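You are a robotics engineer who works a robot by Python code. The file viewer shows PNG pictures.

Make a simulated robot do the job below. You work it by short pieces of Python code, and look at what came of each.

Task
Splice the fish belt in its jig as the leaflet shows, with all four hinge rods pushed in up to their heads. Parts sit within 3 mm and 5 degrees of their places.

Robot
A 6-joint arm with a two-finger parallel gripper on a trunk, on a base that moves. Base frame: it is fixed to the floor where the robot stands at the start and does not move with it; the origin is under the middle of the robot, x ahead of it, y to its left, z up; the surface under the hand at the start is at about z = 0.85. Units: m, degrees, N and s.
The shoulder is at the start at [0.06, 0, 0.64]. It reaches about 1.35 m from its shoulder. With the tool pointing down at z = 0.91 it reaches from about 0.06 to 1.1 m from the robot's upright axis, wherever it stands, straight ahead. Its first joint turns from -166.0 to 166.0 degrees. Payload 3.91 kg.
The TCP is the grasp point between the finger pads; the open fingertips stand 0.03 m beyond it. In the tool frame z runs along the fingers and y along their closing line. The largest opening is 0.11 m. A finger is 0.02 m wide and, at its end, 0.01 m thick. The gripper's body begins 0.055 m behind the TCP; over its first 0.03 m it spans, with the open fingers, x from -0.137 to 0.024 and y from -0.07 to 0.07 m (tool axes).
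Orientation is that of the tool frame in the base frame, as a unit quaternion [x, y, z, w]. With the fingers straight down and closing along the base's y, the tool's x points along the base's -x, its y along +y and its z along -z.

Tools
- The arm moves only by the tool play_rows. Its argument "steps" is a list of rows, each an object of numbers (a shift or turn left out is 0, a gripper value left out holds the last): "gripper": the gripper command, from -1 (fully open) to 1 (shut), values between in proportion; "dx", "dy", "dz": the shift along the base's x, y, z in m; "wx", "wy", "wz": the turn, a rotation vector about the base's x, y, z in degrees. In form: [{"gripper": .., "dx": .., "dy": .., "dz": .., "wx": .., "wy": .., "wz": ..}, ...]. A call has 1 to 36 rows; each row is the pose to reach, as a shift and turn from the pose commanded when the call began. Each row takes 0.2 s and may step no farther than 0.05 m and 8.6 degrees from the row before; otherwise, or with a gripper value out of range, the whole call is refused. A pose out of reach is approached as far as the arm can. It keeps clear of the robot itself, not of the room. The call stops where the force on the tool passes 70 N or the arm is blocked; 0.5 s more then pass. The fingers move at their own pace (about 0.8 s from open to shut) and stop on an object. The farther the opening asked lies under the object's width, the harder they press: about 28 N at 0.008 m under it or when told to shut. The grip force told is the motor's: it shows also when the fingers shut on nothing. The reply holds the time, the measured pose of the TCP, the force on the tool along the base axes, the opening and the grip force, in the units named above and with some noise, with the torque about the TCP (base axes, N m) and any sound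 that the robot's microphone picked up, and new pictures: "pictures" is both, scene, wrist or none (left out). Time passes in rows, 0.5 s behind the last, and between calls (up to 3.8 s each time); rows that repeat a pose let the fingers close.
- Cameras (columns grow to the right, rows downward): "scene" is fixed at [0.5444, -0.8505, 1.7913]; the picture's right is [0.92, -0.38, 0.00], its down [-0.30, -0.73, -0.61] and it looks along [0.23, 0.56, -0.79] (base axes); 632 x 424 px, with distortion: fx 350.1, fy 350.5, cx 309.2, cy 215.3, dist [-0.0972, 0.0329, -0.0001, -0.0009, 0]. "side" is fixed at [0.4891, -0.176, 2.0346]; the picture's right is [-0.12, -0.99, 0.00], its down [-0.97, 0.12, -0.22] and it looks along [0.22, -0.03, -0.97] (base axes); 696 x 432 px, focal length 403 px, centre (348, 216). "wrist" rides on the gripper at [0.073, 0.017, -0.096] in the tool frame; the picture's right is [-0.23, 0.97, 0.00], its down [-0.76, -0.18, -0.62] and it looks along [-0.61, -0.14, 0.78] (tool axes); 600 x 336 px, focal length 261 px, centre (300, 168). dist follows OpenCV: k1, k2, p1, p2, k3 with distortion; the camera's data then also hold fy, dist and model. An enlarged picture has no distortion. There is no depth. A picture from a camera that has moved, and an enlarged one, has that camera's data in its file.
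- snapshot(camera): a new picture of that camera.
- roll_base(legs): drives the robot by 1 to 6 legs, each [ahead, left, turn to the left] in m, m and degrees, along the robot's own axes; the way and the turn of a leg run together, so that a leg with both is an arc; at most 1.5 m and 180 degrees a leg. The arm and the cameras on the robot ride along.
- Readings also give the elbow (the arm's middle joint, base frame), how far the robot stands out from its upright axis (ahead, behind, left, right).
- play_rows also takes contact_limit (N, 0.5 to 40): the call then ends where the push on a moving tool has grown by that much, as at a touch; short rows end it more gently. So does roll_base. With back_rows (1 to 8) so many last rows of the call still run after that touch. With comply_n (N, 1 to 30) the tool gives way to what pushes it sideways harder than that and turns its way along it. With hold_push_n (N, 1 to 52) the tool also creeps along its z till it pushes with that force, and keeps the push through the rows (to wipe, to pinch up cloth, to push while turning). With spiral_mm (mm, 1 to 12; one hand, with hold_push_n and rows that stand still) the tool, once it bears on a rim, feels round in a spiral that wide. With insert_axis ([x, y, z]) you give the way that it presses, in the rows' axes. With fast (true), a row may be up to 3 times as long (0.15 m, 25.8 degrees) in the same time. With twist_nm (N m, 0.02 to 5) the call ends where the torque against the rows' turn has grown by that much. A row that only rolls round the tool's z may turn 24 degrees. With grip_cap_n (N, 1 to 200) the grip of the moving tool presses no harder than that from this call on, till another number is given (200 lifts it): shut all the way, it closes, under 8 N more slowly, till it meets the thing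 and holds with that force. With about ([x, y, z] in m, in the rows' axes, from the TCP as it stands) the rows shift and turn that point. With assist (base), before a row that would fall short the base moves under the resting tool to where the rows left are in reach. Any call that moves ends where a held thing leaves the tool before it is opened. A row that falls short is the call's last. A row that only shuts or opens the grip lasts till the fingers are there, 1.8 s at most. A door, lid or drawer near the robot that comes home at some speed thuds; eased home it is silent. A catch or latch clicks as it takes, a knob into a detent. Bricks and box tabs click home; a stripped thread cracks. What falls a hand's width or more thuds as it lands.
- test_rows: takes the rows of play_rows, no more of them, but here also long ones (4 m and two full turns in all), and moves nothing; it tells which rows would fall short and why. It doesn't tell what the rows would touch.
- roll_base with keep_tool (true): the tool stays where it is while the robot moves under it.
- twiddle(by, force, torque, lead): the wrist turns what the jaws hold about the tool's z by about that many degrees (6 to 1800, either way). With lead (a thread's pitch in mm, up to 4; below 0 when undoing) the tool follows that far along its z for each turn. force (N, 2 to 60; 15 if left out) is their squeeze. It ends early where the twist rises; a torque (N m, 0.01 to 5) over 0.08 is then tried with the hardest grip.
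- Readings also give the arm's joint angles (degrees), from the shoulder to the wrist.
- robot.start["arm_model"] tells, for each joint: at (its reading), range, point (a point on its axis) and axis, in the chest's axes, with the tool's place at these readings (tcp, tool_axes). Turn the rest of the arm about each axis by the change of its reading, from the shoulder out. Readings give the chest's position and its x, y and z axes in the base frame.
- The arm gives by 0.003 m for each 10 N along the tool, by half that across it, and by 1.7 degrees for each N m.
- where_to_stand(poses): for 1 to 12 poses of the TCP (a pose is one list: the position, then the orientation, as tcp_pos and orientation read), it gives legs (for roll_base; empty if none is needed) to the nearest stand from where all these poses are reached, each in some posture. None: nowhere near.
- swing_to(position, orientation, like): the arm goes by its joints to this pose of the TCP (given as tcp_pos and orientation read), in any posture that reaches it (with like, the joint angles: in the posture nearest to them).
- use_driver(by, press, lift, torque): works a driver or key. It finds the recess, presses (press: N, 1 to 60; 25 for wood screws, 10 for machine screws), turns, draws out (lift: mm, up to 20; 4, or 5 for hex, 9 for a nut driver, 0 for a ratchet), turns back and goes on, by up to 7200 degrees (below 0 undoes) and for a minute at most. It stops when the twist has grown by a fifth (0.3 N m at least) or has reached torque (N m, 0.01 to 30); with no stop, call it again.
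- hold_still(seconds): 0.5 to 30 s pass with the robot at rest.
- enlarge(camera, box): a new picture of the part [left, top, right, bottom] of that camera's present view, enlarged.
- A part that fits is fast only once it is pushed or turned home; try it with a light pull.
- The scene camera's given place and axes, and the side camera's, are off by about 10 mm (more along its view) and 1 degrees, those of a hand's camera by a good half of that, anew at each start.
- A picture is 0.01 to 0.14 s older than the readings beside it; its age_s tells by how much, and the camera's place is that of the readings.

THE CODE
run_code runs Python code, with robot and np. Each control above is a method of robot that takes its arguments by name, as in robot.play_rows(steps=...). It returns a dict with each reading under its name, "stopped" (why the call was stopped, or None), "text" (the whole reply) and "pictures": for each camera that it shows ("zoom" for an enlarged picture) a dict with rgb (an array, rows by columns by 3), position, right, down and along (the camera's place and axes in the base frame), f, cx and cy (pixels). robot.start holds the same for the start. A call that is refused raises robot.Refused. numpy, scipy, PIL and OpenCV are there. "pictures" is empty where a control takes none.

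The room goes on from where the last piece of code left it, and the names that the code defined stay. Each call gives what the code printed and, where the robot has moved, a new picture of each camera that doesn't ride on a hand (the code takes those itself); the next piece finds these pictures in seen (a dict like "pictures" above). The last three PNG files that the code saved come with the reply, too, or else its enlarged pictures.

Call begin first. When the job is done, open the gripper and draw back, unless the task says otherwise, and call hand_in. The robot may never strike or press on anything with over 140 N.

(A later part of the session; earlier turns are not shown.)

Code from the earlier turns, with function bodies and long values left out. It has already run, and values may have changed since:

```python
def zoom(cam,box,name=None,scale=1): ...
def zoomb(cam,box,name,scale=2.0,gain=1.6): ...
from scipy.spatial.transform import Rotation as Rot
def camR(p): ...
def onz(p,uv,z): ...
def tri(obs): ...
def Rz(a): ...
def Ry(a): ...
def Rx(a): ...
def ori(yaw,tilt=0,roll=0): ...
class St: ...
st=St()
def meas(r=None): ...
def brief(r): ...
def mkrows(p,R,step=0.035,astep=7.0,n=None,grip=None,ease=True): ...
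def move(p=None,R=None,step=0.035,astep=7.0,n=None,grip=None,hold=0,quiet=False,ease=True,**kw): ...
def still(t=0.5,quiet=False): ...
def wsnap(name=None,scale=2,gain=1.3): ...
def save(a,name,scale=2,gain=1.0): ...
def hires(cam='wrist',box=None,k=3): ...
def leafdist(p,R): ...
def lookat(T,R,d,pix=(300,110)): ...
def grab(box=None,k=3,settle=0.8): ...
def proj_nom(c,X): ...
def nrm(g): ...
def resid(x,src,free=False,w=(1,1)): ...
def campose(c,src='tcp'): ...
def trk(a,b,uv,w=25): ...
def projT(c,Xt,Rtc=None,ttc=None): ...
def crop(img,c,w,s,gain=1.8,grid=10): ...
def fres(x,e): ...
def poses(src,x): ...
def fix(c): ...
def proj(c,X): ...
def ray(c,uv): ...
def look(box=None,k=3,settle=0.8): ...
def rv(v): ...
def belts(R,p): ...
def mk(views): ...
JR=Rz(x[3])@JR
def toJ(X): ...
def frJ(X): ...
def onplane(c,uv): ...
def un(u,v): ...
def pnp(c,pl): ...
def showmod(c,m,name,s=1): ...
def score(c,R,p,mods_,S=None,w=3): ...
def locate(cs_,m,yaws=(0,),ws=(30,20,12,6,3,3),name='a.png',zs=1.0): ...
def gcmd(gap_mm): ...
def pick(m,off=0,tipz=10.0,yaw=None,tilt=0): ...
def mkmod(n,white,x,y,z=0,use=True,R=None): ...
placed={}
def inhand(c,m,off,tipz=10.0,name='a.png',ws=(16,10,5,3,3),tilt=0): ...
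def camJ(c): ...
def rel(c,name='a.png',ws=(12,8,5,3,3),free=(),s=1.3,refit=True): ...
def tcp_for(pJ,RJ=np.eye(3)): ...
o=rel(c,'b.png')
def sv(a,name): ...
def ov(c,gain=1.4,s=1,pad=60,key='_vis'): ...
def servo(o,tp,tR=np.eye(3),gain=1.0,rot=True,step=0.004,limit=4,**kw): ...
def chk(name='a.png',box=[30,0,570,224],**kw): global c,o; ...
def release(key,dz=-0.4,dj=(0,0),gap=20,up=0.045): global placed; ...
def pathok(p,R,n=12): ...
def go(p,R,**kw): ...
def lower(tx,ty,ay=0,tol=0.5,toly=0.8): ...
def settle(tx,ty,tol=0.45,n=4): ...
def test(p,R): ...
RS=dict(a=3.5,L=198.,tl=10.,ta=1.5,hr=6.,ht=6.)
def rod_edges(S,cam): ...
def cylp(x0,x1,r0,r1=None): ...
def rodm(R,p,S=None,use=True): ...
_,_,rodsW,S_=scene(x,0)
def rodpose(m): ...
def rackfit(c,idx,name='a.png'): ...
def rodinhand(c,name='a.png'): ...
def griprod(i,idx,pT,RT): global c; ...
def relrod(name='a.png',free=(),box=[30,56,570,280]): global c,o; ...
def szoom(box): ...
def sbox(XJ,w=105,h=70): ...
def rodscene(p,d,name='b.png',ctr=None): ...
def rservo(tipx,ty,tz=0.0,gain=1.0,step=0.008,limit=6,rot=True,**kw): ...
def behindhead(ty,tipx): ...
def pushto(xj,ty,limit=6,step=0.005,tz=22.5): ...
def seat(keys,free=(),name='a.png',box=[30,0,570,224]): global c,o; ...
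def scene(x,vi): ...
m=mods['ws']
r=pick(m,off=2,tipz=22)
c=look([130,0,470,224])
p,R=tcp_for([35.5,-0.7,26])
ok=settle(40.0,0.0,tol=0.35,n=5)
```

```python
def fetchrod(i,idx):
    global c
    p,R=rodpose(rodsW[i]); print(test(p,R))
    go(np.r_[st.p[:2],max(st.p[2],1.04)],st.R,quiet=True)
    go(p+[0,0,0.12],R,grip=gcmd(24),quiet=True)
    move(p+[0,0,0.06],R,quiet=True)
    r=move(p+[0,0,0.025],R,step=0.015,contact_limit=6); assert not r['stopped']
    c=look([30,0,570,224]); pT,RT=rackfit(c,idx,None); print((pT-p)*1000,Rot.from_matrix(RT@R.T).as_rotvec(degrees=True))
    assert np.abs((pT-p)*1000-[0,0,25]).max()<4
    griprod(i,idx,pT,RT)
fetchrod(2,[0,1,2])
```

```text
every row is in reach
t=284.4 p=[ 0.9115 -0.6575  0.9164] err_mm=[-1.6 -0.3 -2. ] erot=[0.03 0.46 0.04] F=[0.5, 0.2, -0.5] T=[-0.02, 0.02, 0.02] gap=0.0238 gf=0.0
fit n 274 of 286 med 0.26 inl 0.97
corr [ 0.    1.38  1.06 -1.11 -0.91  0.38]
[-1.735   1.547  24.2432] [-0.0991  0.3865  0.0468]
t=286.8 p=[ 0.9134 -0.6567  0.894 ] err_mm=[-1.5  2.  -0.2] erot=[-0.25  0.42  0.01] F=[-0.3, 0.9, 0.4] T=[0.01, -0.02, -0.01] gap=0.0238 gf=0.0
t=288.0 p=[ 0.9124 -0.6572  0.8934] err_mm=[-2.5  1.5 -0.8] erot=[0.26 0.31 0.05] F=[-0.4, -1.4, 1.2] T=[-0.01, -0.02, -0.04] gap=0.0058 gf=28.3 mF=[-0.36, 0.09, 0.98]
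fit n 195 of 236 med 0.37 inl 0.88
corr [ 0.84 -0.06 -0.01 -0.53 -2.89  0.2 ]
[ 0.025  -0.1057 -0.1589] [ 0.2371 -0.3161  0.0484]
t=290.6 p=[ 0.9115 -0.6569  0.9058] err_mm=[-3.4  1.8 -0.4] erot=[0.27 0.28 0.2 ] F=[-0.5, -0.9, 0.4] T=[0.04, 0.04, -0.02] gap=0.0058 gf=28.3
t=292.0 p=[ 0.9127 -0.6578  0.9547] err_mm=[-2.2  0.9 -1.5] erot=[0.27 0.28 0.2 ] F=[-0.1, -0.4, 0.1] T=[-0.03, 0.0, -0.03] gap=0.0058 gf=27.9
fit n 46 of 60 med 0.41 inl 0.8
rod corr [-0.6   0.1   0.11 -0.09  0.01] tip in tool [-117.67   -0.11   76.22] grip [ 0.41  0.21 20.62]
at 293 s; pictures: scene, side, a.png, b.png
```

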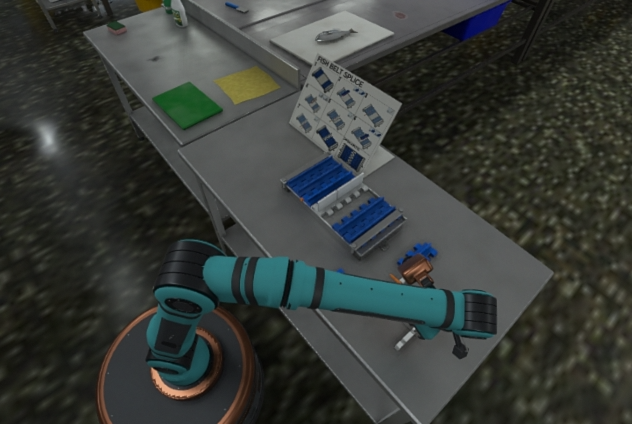

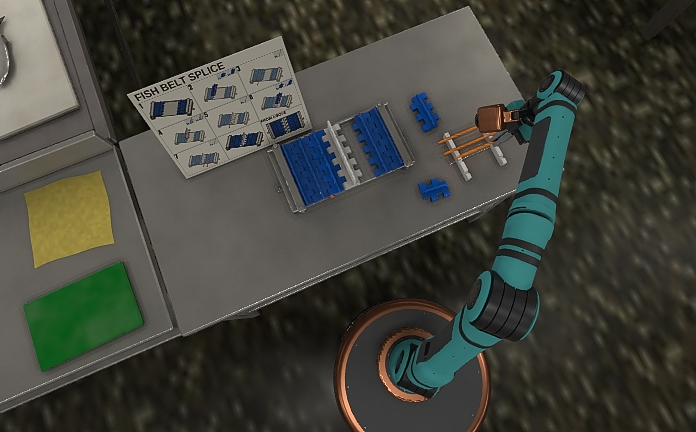

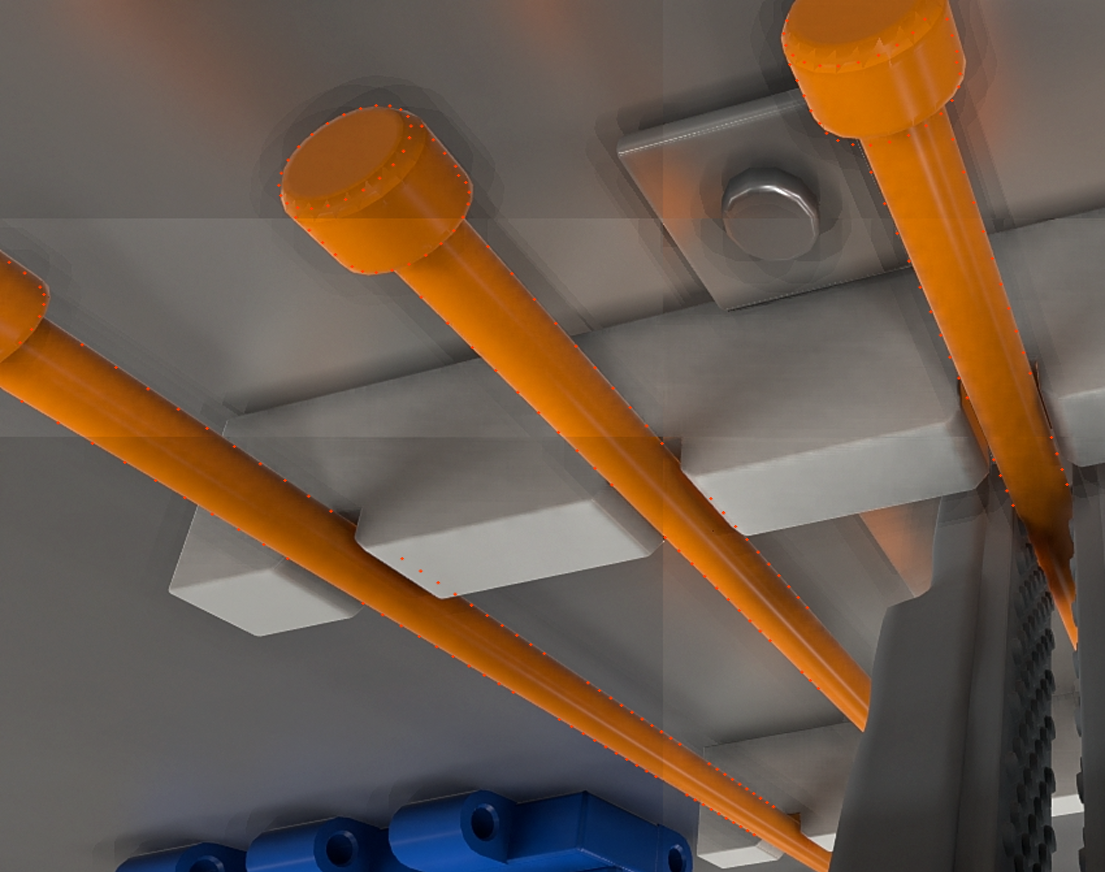

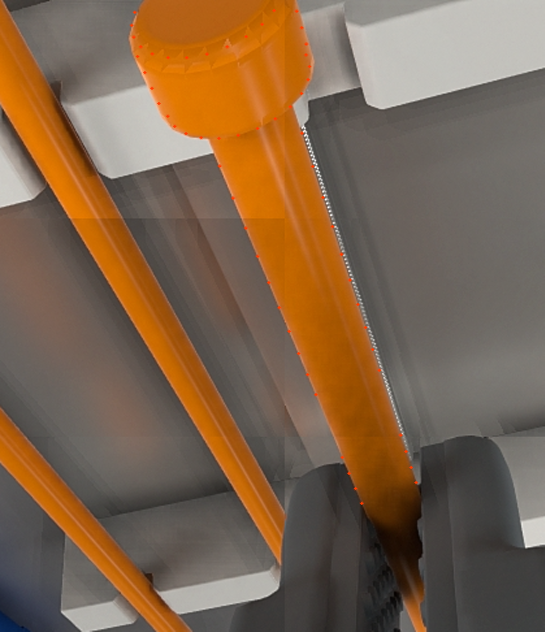

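```python
def present(ty):
    move(st.p+[0,0,0.05],quiet=True)
    p,R=tcp_for([-RS['L']-15,ty,90]); t=test(p,R); assert 'every row' in t,t
    go(p,R,quiet=True)
    p,R=tcp_for([-RS['L']-12,ty,0]); r=go(p,R,step=0.02,contact_limit=5); assert not r['stopped']
    relrod(None)
    rservo(-4,ty); relrod('a.png'); return rodscene(o['p'],o['R'][:,0])
f=present(24.9)
```

```text
t=302.3 p=[ 0.6837 -0.2441  0.9148] err_mm=[-0.5  2.3 -1.1] erot=[0.21 0.32 0.01] F=[-0.4, 0.2, 0.3] T=[0.02, 0.02, 0.02] gap=0.0058 gf=27.9
fit n 80 of 93 med 0.41 inl 0.85
cam corr [ 0.36 -0.05 -0.08  3.17 -0.   -0.73] hand corr [0. 0. 0. 0. 0. 0.]
tip [-11.83  27.11  -1.62] grip [-142.35   27.15   -1.04] yaw -0.02 pitch up -0.26
F [-0.01  0.27 -0.4 ] [-16.6, -22.9, 0.0, 128.5, -0.1, 49.4, 0.1]
t=304.1 p=[ 0.6897 -0.2456  0.916 ] err_mm=[-2.6  0.8 -0.9] erot=[0.03 0.18 0.19] F=[0.2, 0.1, -0.3] T=[-0.01, 0.04, 0.01] gap=0.0058 gf=27.3
fit n 94 of 100 med 0.34 inl 0.9
cam corr [ 0.63 -0.12 -0.33 -0.52  0.07 -0.72] hand corr [0. 0. 0. 0. 0. 0.]
tip [-6.05 24.49 -0.63] grip [-136.57   24.2    -0.69] yaw 0.13 pitch up 0.03
F [ 0.1  -0.16  0.  ] [-16.3, -22.3, 0.0, 128.1, -0.2, 48.9, -0.3]
scene: n 42 x range [-198.  -18.] dz(eq) at ends [-1.2  -0.47] rms 0.19 1mm y = 1.69 mm z
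at 305 s; pictures: scene, side, a.png, b.png
```

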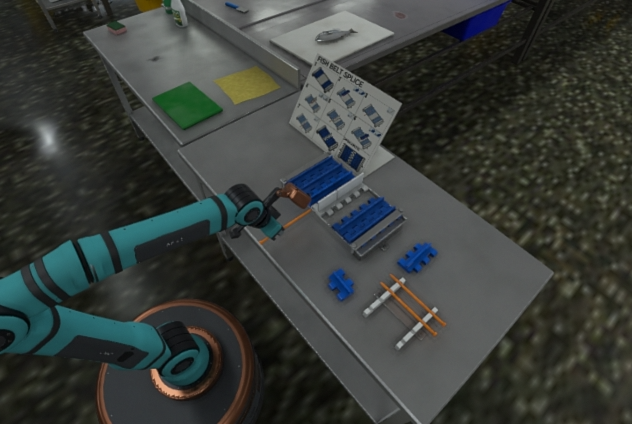

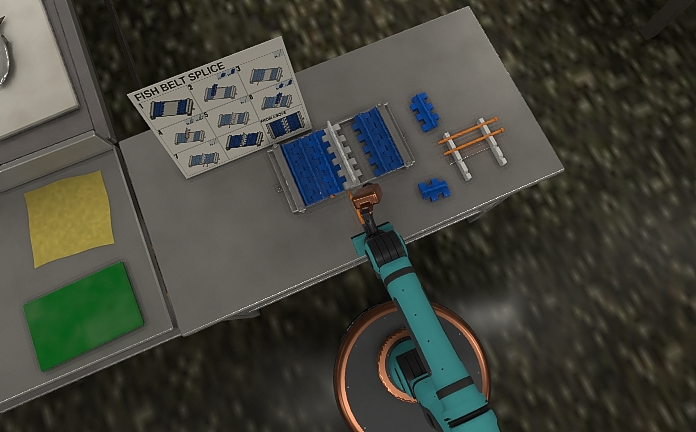

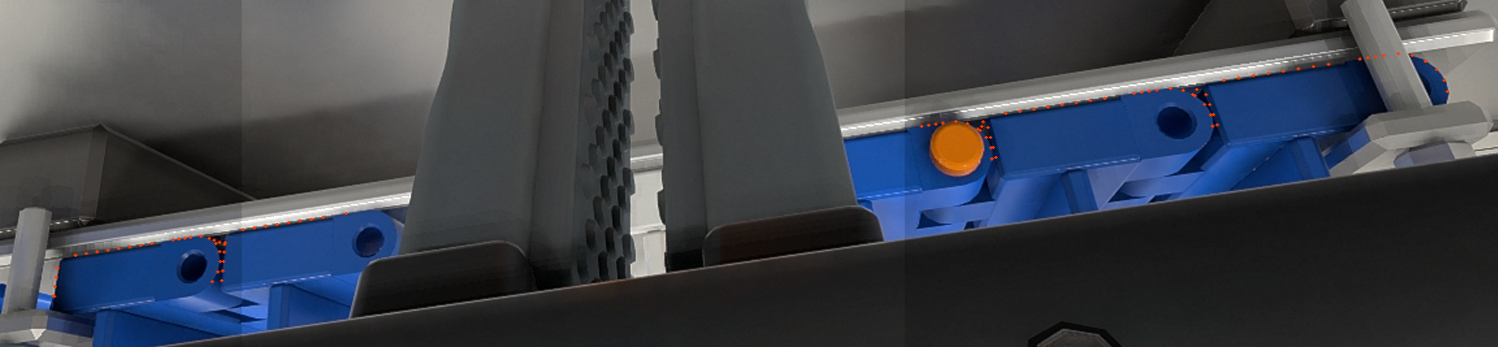

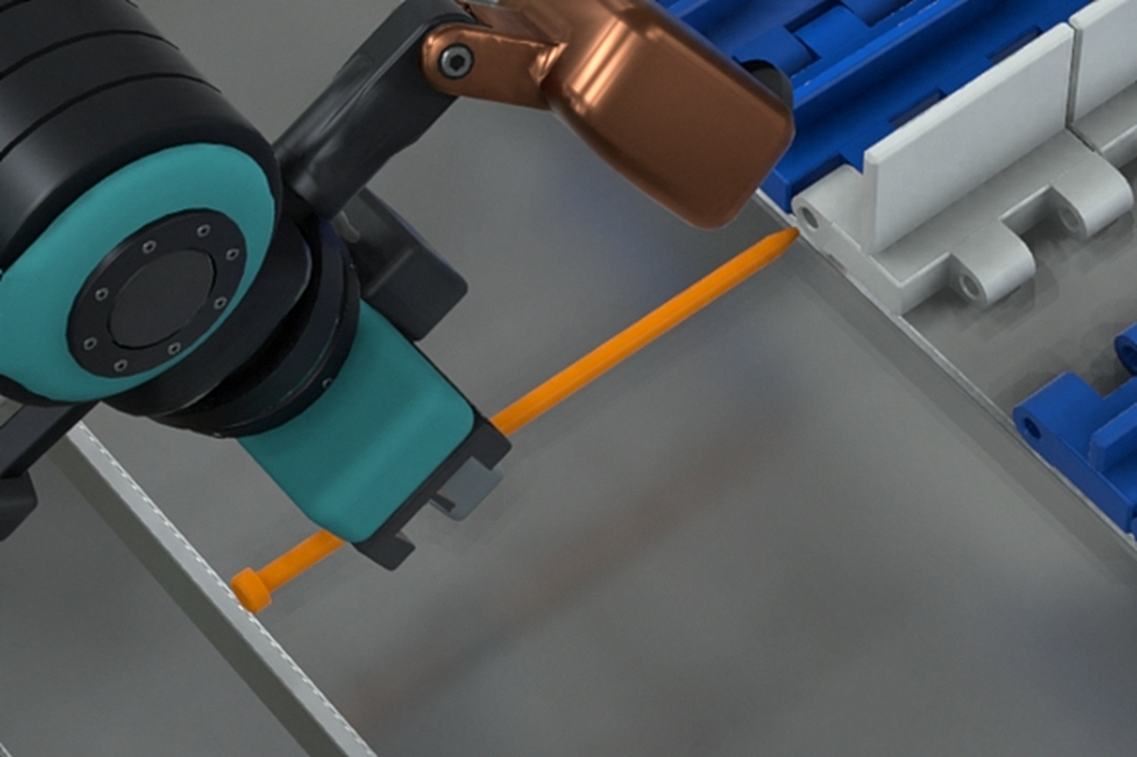

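```python
def feed(tipx,ty,tz=0.0,gain=0.6,step=0.004,name=None,sname='b.png'):
    r=rservo(tipx,ty,tz,gain=gain,step=step); relrod(name); f=rodscene(o['p'],o['R'][:,0],sname); return r
r=feed(4,25.1,0.1,gain=0.8,step=0.003)
if not r['stopped'] and np.hypot(o['tip'][1]-25.1,o['tip'][2])<1.5: r=feed(35,25.1,0.1,name='a.png')
```

```text
t=306.4 p=[ 0.6991 -0.2406  0.9163] err_mm=[-2.6  2.2 -1.3] erot=[0.04 0.16 0.3 ] F=[-0.9, -0.5, -0.2] T=[-0.01, 0.01, 0.01] gap=0.0058 gf=27.6
fit n 156 of 164 med 0.43 inl 0.92
cam corr [-0.36 -0.32 -0.28 -0.37 -0.05 -0.98] hand corr [0. 0. 0. 0. 0. 0.]
tip [ 4.39 25.79  0.15] grip [-126.12   25.5     0.06] yaw 0.13 pitch up 0.04
F [-0.31  0.18 -0.23] [-16.5, -21.2, 0.0, 127.2, -0.4, 48.6, 0.0]
scene: n 41 x range [-187.   -7.] dz(eq) at ends [-0.8  -0.28] rms 0.06 1mm y = 1.68 mm z
t=309.5 p=[ 0.7294 -0.2332  0.9168] err_mm=[-1.7  1.  -0.8] erot=[0.04 0.14 0.37] F=[0.3, 0.2, 0.4] T=[0.02, -0.08, -0.02] gap=0.0058 gf=28.4
fit n 279 of 286 med 0.52 inl 0.87
cam corr [ 0.07  0.83 -0.34 -0.4  -0.05 -1.02] hand corr [0. 0. 0. 0. 0. 0.]
tip [35.22 25.39  0.66] grip [-95.29  25.21   0.35] yaw 0.08 pitch up 0.13
F [-0.02 -0.18  0.6 ] [-16.4, -18.0, 0.0, 124.9, -0.3, 47.6, -0.1]
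scene: n 31 x range [-156.   -6.] dz(eq) at ends [-1.21 -0.4 ] rms 0.07 1mm y = 1.68 mm z
at 310 s; pictures: scene, side, a.png, b.png
```

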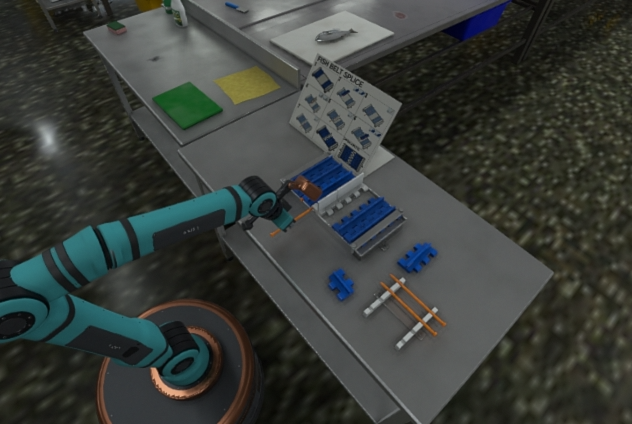

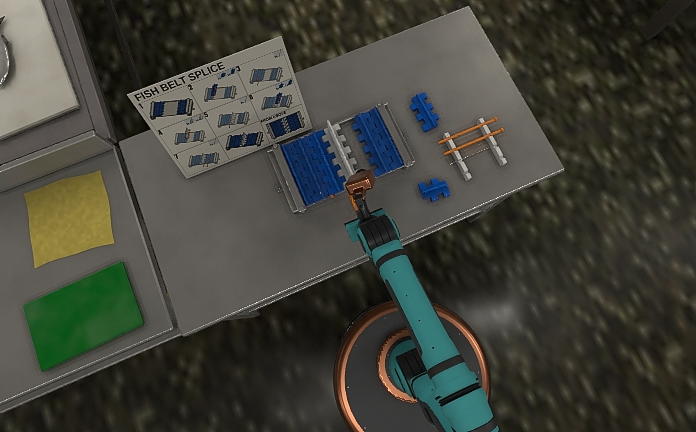

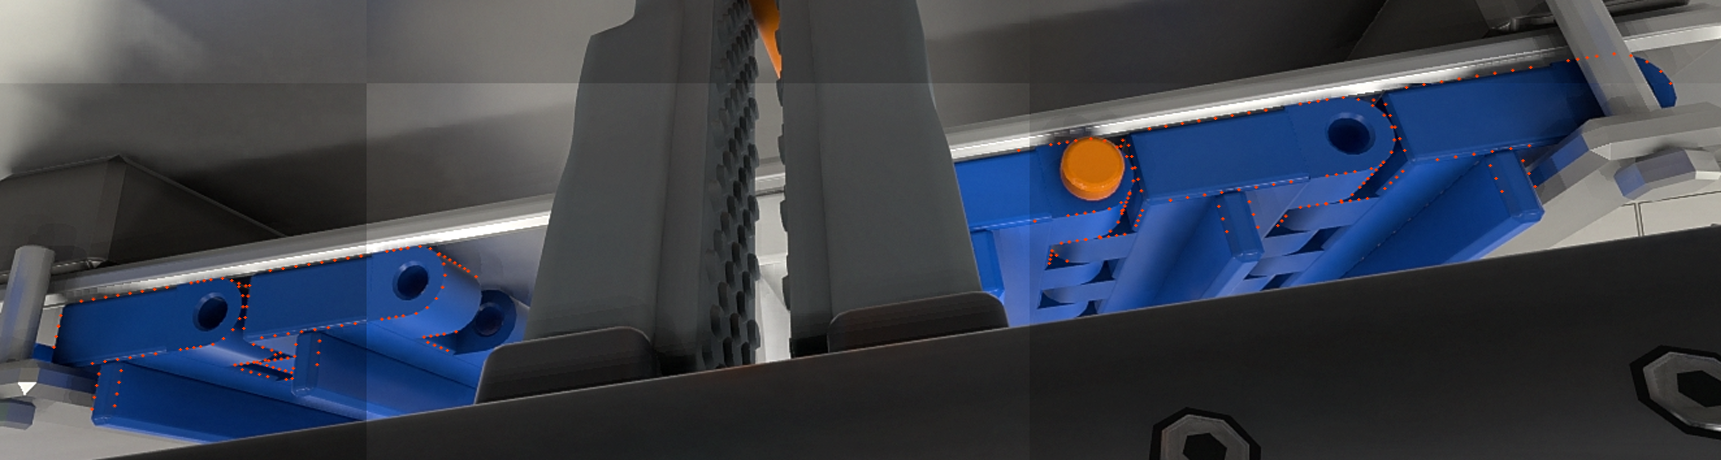

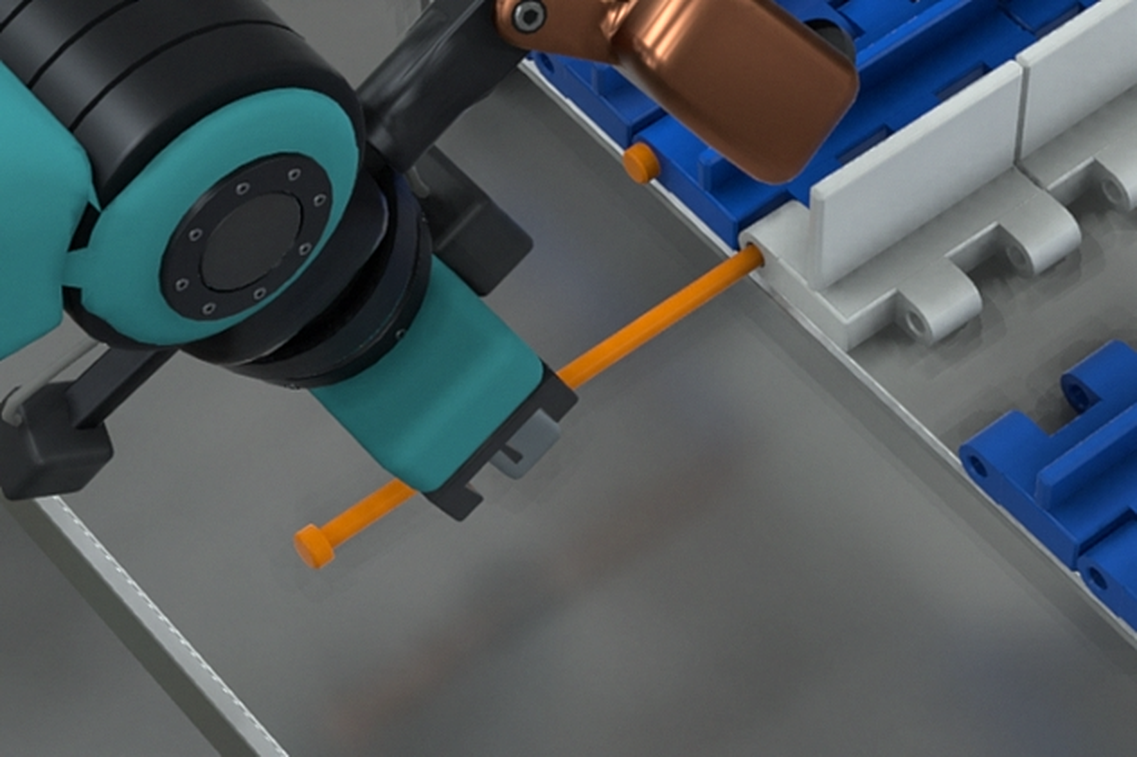

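```python
r=feed(70,25.0,0.45,step=0.005,sname=None)
if not r['stopped']: r=feed(108,25.0,0.45,step=0.005,name='a.png')
```

```text
t=312.5 p=[ 0.763  -0.2225  0.9167] err_mm=[-1.5  1.8 -1. ] erot=[0.07 0.06 0.42] F=[-0.2, 0.1, 0.3] T=[0.01, -0.03, -0.01] gap=0.0058 gf=27.7
fit n 381 of 396 med 0.47 inl 0.85
cam corr [ 0.14  1.18 -0.45 -1.01  0.34 -1.69] hand corr [0. 0. 0. 0. 0. 0.]
tip [70.09 25.35  0.57] grip [-60.43  25.44   0.4 ] yaw -0.04 pitch up 0.07
F [-0.07  0.04  0.75] [-16.4, -14.5, 0.0, 122.1, -0.3, 46.9, -0.1]
scene: n 20 x range [-121.   -4.] dz(eq) at ends [-2.55 -0.94] rms 0.08 1mm y = 1.68 mm z
t=315.6 p=[ 0.7985 -0.211   0.9161] err_mm=[-2.4  2.7 -1.6] erot=[ 0.01 -0.1   0.26] F=[0.0, -0.4, 3.4] T=[-0.01, -0.07, -0.05] gap=0.0058 gf=28.0
fit n 515 of 539 med 0.44 inl 0.84
cam corr [ 0.04  0.4  -0.16 -1.36  0.84 -1.6 ] hand corr [0. 0. 0. 0. 0. 0.]
tip [107.88  25.44   0.88] grip [-22.64  25.79   0.34] yaw -0.15 pitch up 0.24
F [-0.52 -0.67  2.93] [-16.5, -10.7, 0.0, 119.0, -0.4, 46.2, 0.1]
scene: n 12 x range [-84. -51.] dz(eq) at ends [-1.69 -2.04] rms 0.19 1mm y = 1.68 mm z
at 316 s; pictures: scene, side, a.png, b.png
```

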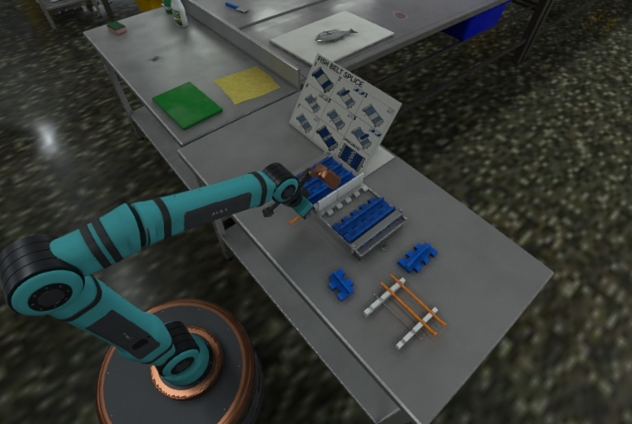

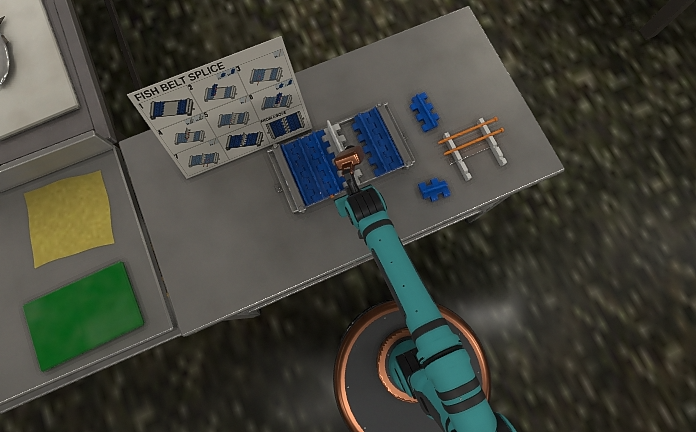

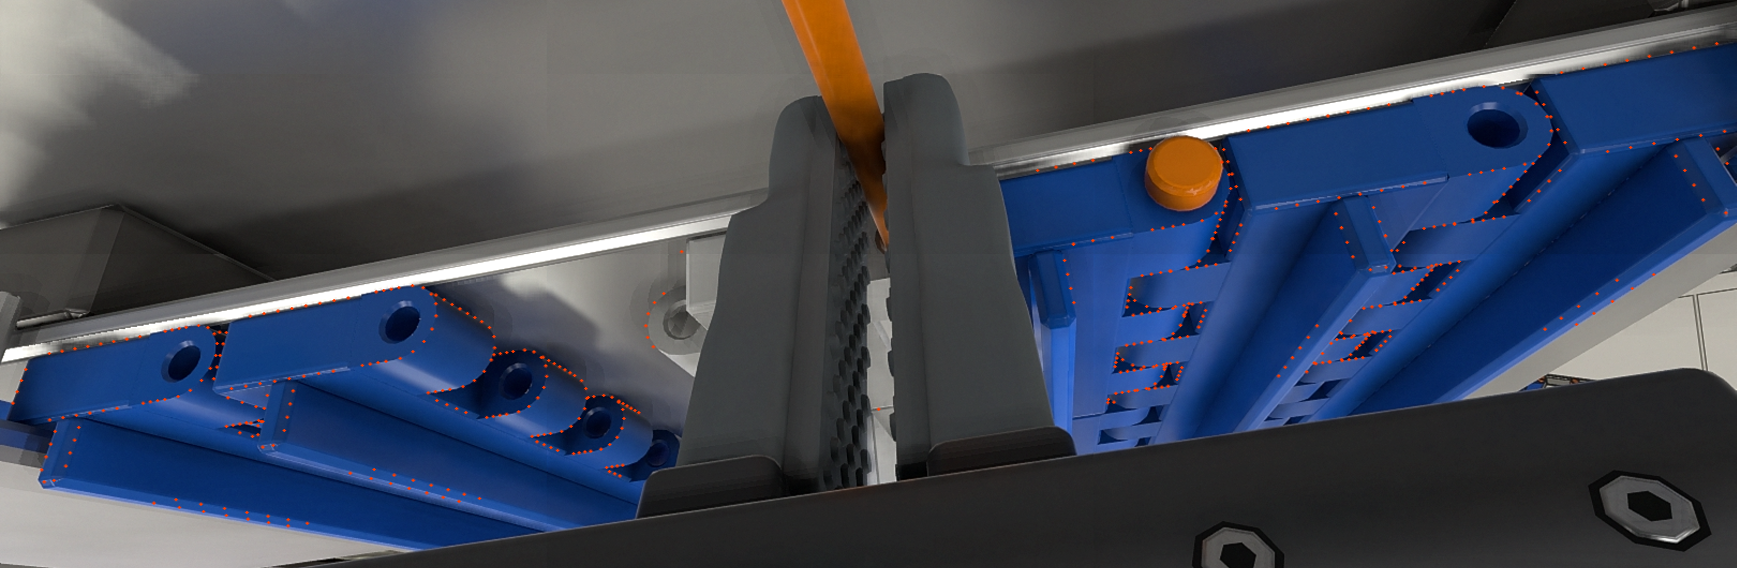

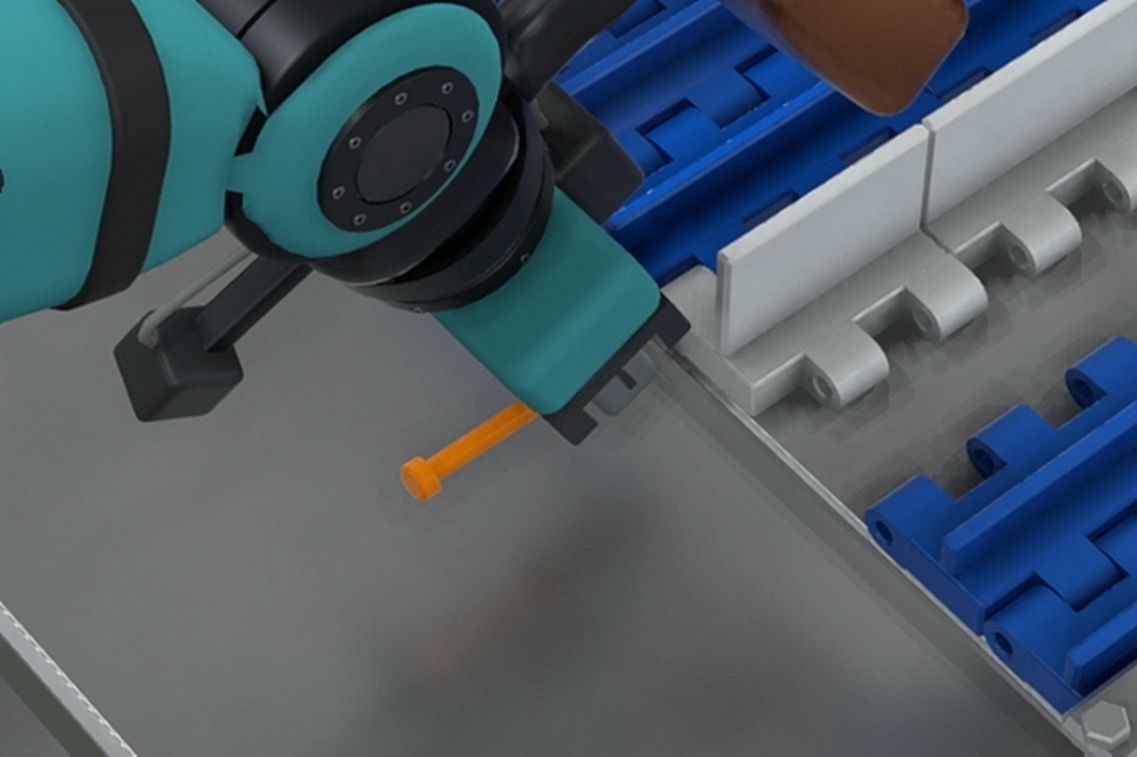

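```python
behindhead(25,108)
r=pushto(-70,24)
if not r['stopped']: r=pushto(-31,24)
if not r['stopped']: r=pushto(-19,24,step=0.002,tz=23.5)
relrod('a.png',free=['ws']); print(o['pT'])
save(szoom(sbox([-10,25,0]))['rgb'],'b.png',1.8,1.4)
```

```text
t=317.4 p=[ 0.7989 -0.2117  0.9169] err_mm=[-2.   2.  -0.8] erot=[ 0.04 -0.1   0.15] F=[-0.3, 0.4, -0.4] T=[0.01, -0.02, 0.01] gap=0.0235 gf=0.0 mF=[-0.14, -0.3, 0.36]
t=324.0 p=[ 0.7195 -0.2341  0.9177] err_mm=[-0.6  1.4 -2.4] erot=[0.08 0.24 0.23] F=[-0.1, 0.1, -0.7] T=[-0.01, 0.04, 0.02] gap=0.0 gf=21.8
t=326.2 p=[ 0.7604 -0.2234  0.9178] err_mm=[-1.6  0.6 -1.8] erot=[0.08 0.24 0.23] F=[0.2, 0.5, 0.1] T=[0.02, -0.02, 0.02] gap=0.0 gf=21.8
  at J [-71.5  25.   20.8] F_J [ 0.2 -0.  -0.2]
t=328.8 p=[ 0.7981 -0.2116  0.9185] err_mm=[-1.2  1.2 -1.1] erot=[0.08 0.24 0.23] F=[-0.1, 0.2, 0.7] T=[-0.01, 0.02, 0.03] gap=0.0 gf=21.9
  at J [-31.9  25.5  21.4] F_J [ 0.  -0.1 -0.3]
t=331.2 p=[ 0.8094 -0.2075  0.9196] err_mm=[-1.4  1.8 -1. ] erot=[0.08 0.24 0.23] F=[0.1, -0.2, 0.0] T=[-0.01, 0.03, -0.01] gap=0.0 gf=21.7
  at J [-20.   26.2  22.7] F_J [-0.  -0.   0.3]
fit n 268 of 296 med 0.53 inl 0.87
cam corr [-0.36  0.28 -1.24  2.01 -0.29  0.63] hand corr [-0.  0. -0.  0. -0.  0.]
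ws [41.2   0.09  0.32] [ 0.    0.   -0.79]
F [-0.    0.09  0.29] [-16.4, -1.6, 0.0, 107.7, 0.2, 73.9, -0.2]
[-19.9254  26.3736  21.3474]
at 333 s; pictures: scene, side, a.png, b.png
```

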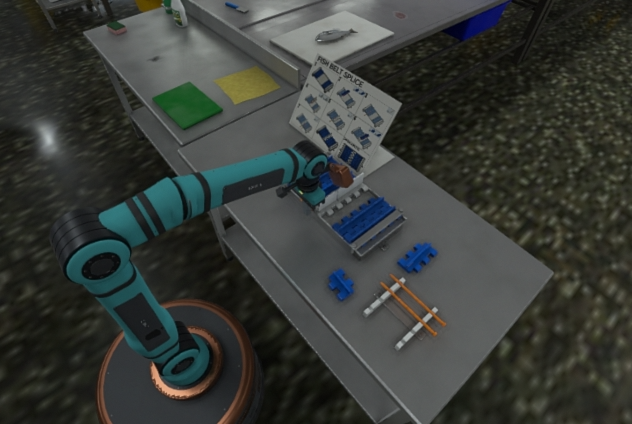

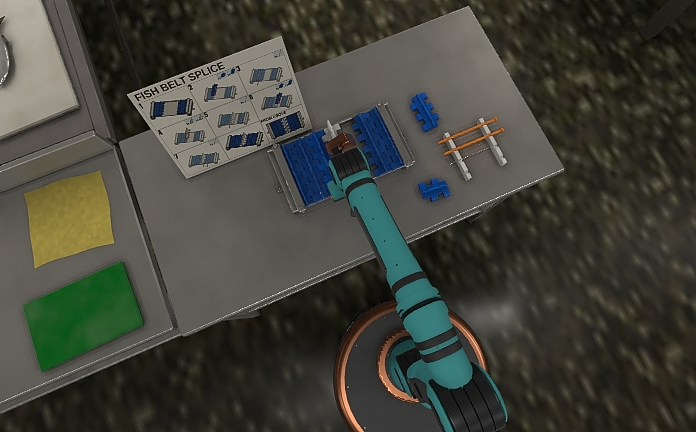

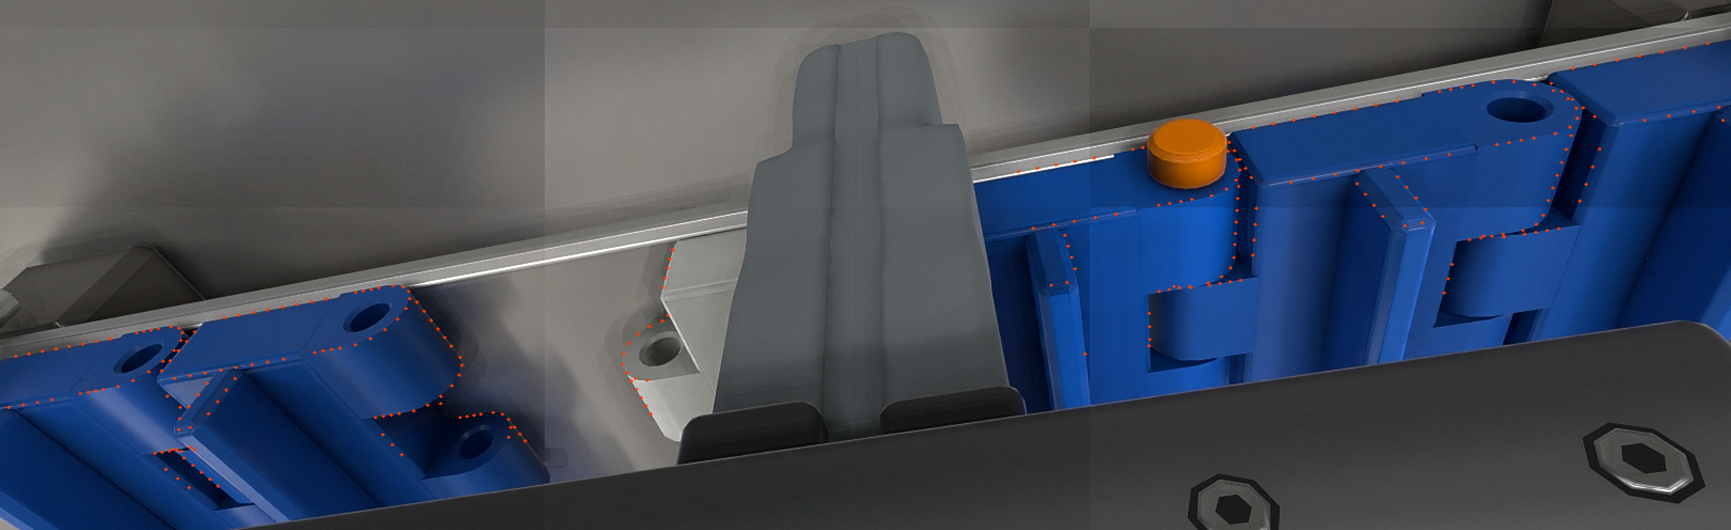

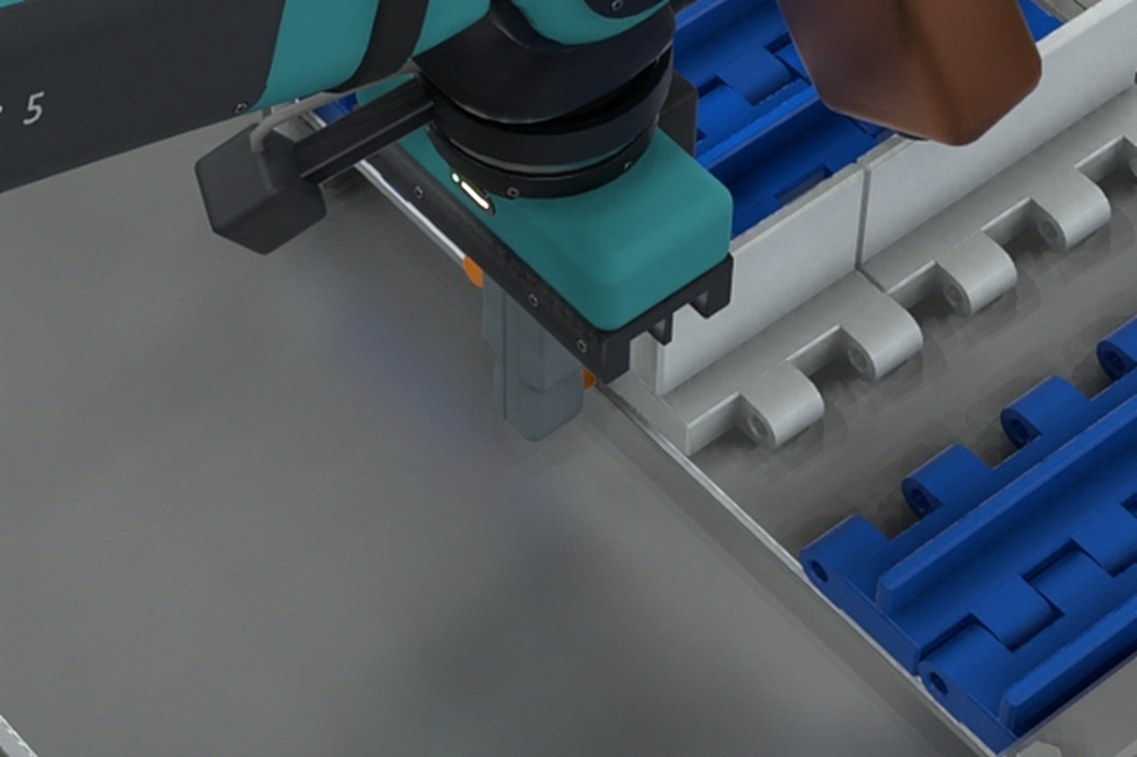

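```python
r=pushto(-13.0,23.5,limit=8,step=0.001,tz=24.5)
if not r['stopped'] and (JR.T@st.last['mean force'])[0]>-6: r=pushto(-11.5,23.5,limit=10,step=0.0008,tz=24.5)
move(frJ([-35,24,25]),step=0.008,quiet=True)
move(frJ([-35,20,120]),quiet=True)
move(frJ([15,20,125]),grip=-1,hold=2,quiet=True)
seat([75,25],free=['r1s','r1l','wl','ws'])
```

```text
t=334.4 p=[ 0.8149 -0.2063  0.9212] err_mm=[-1.8  1.8 -0.4] erot=[0.08 0.24 0.23] F=[-2.6, -0.6, 0.1] T=[0.0, 0.07, 0.01] gap=0.0 gf=22.0
  at J [-14.1  25.8  24.1] F_J [-3.2 -0.1  0.3]
t=335.7 p=[ 0.8151 -0.2062  0.9213] err_mm=[-3.1  1.5 -0.3] erot=[0.18 0.37 0.12] F=[-7.3, -1.7, 0.9] T=[-0.04, 0.19, -0.01] gap=0.0 gf=21.6
  at J [-14.   25.7  24.2] F_J [-7.1  1.1  0.1]
fit n 1376 of 1414 med 0.32 inl 0.91
cam corr [ 0.86  0.22 -0.62 -0.15  1.14 -0.13] hand corr [-0. -0.  0. -0. -0. -0.]
r1s [160.58  49.84  -0.  ] [0.   0.   0.15]
r1l [60.79 50.01  0.03] [0.   0.   0.25]
wl [140.51   0.18   0.33] [ 0.    0.   -0.09]
ws [41.44  0.15  0.26] [ 0.    0.   -0.43]
fit n 40 of 43 med 0.77 inl 0.9
rod 75 head underside at [ 0.58 -0.04 -0.22]
fit n 43 of 46 med 0.46 inl 0.91
rod 25 head underside at [ 1.9   0.04 -0.25]
at 341 s; pictures: scene, side, a.png
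```

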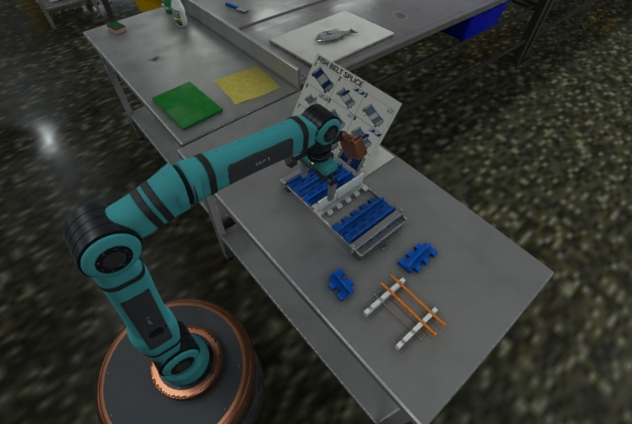

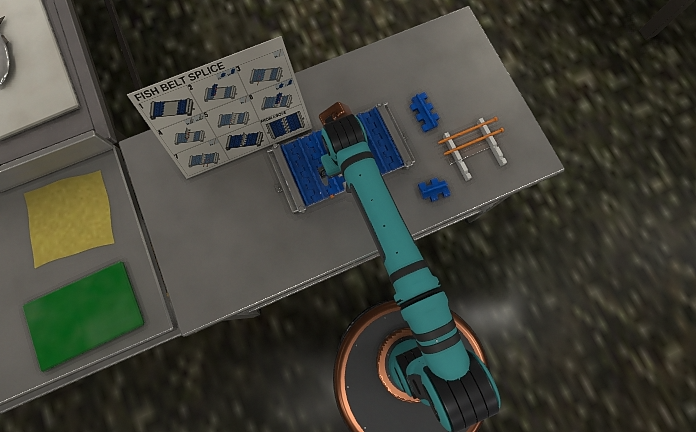

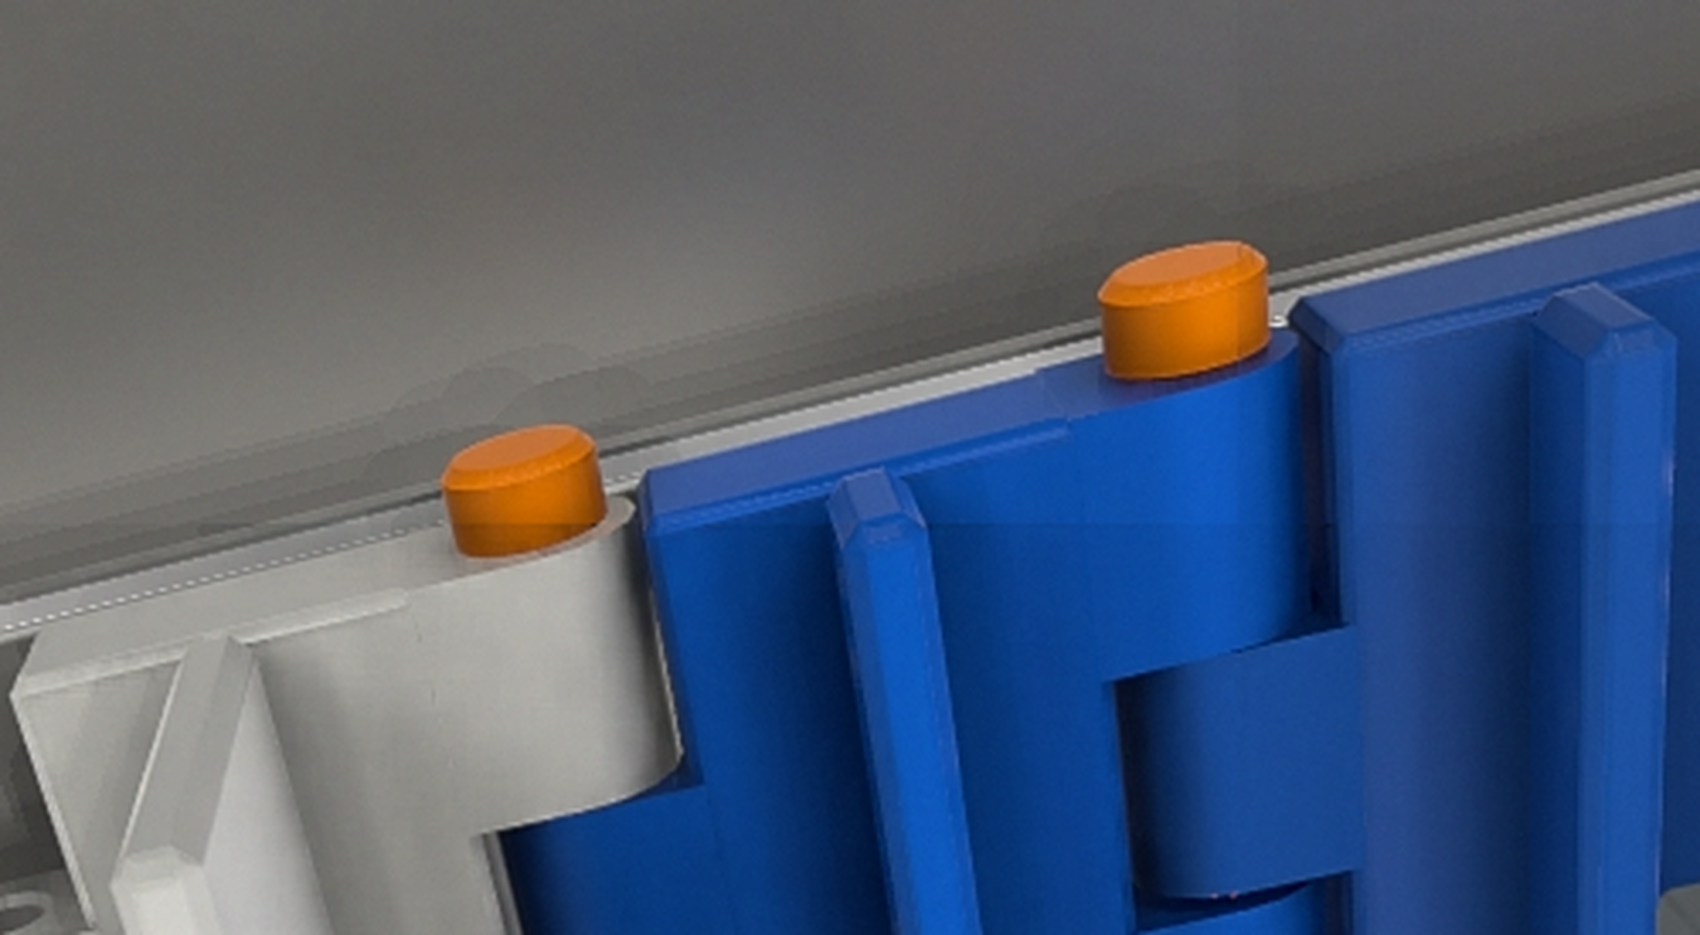

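```python
placed['rod2']=rodm(np.eye(3),[1.9,25,-0.3],use=False)
def tservo(tp,gain=1.0,R=None,**kw):
    R=ori(0) if R is None else R
    return move(st.p+JR@((np.array(tp)-o['pT'])*gain)/1000,JR@R@o['RT'].T@JR.T@st.R,**kw)
tservo([43,0.15,90],grip=gcmd(22),hold=2); chk(None)
tservo([43,0.15,52],step=0.01,contact_limit=5); chk(None); print(o['pT'])
tservo([43,0.15,52],gain=0.7,n=1,hold=1,quiet=True)
move(grip=1,hold=3); chk('a.png',free=['ws']); print(o['pT'])
```

```text
t=342.7 p=[ 0.8761 -0.2161  0.9874] err_mm=[-1.   0.3 -1.4] erot=[0.3  0.36 0.27] F=[0.4, -0.1, 0.9] T=[0.0, -0.01, 0.01] gap=0.0221 gf=0.0 mF=[0.17, 0.14, 0.17]
fit n 1114 of 1155 med 0.37 inl 0.85
cam corr [0.29 0.46 0.31 0.14 1.4  0.15] hand corr [0. 0. 0. 0. 0. 0.]
F [-0.44, 0.11, 0.04] [0.8761, -0.216, 0.9874]
t=345.6 p=[ 0.8767 -0.213   0.949 ] err_mm=[-1.3  2.8 -1.7] erot=[ 0.16  0.18 -0.05] F=[0.0, 0.3, -0.4] T=[0.0, -0.01, 0.01] gap=0.0221 gf=0.2
fit n 782 of 834 med 0.45 inl 0.83
cam corr [ 0.2  -0.43 -0.32  0.9   0.81  0.8 ] hand corr [0. 0. 0. 0. 0. 0.]
F [0.21, -0.08, -0.07] [0.8772, -0.2134, 0.9487]
[43.0064  0.5409 51.1852]
t=348.0 p=[ 0.8777 -0.2143  0.9497] err_mm=[-0.3  1.7 -1.6] erot=[0.16 0.12 0.23] F=[0.8, 0.0, 1.2] T=[0.03, 0.05, -0.02] gap=0.0058 gf=28.2 mF=[0.06, 0.15, 0.5]
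fit n 816 of 863 med 0.4 inl 0.85
cam corr [ 0.16 -0.05 -0.32  1.96  1.64  0.02] hand corr [-0.  0.  0.  0. -0. -0.]
ws [41.14  0.34  0.2 ] [ 0.    0.   -0.12]
F [0.22, 0.07, 0.93] [0.8775, -0.2143, 0.9497]
[42.8776  0.161  51.6539]
at 349 s; pictures: scene, side, a.png
```

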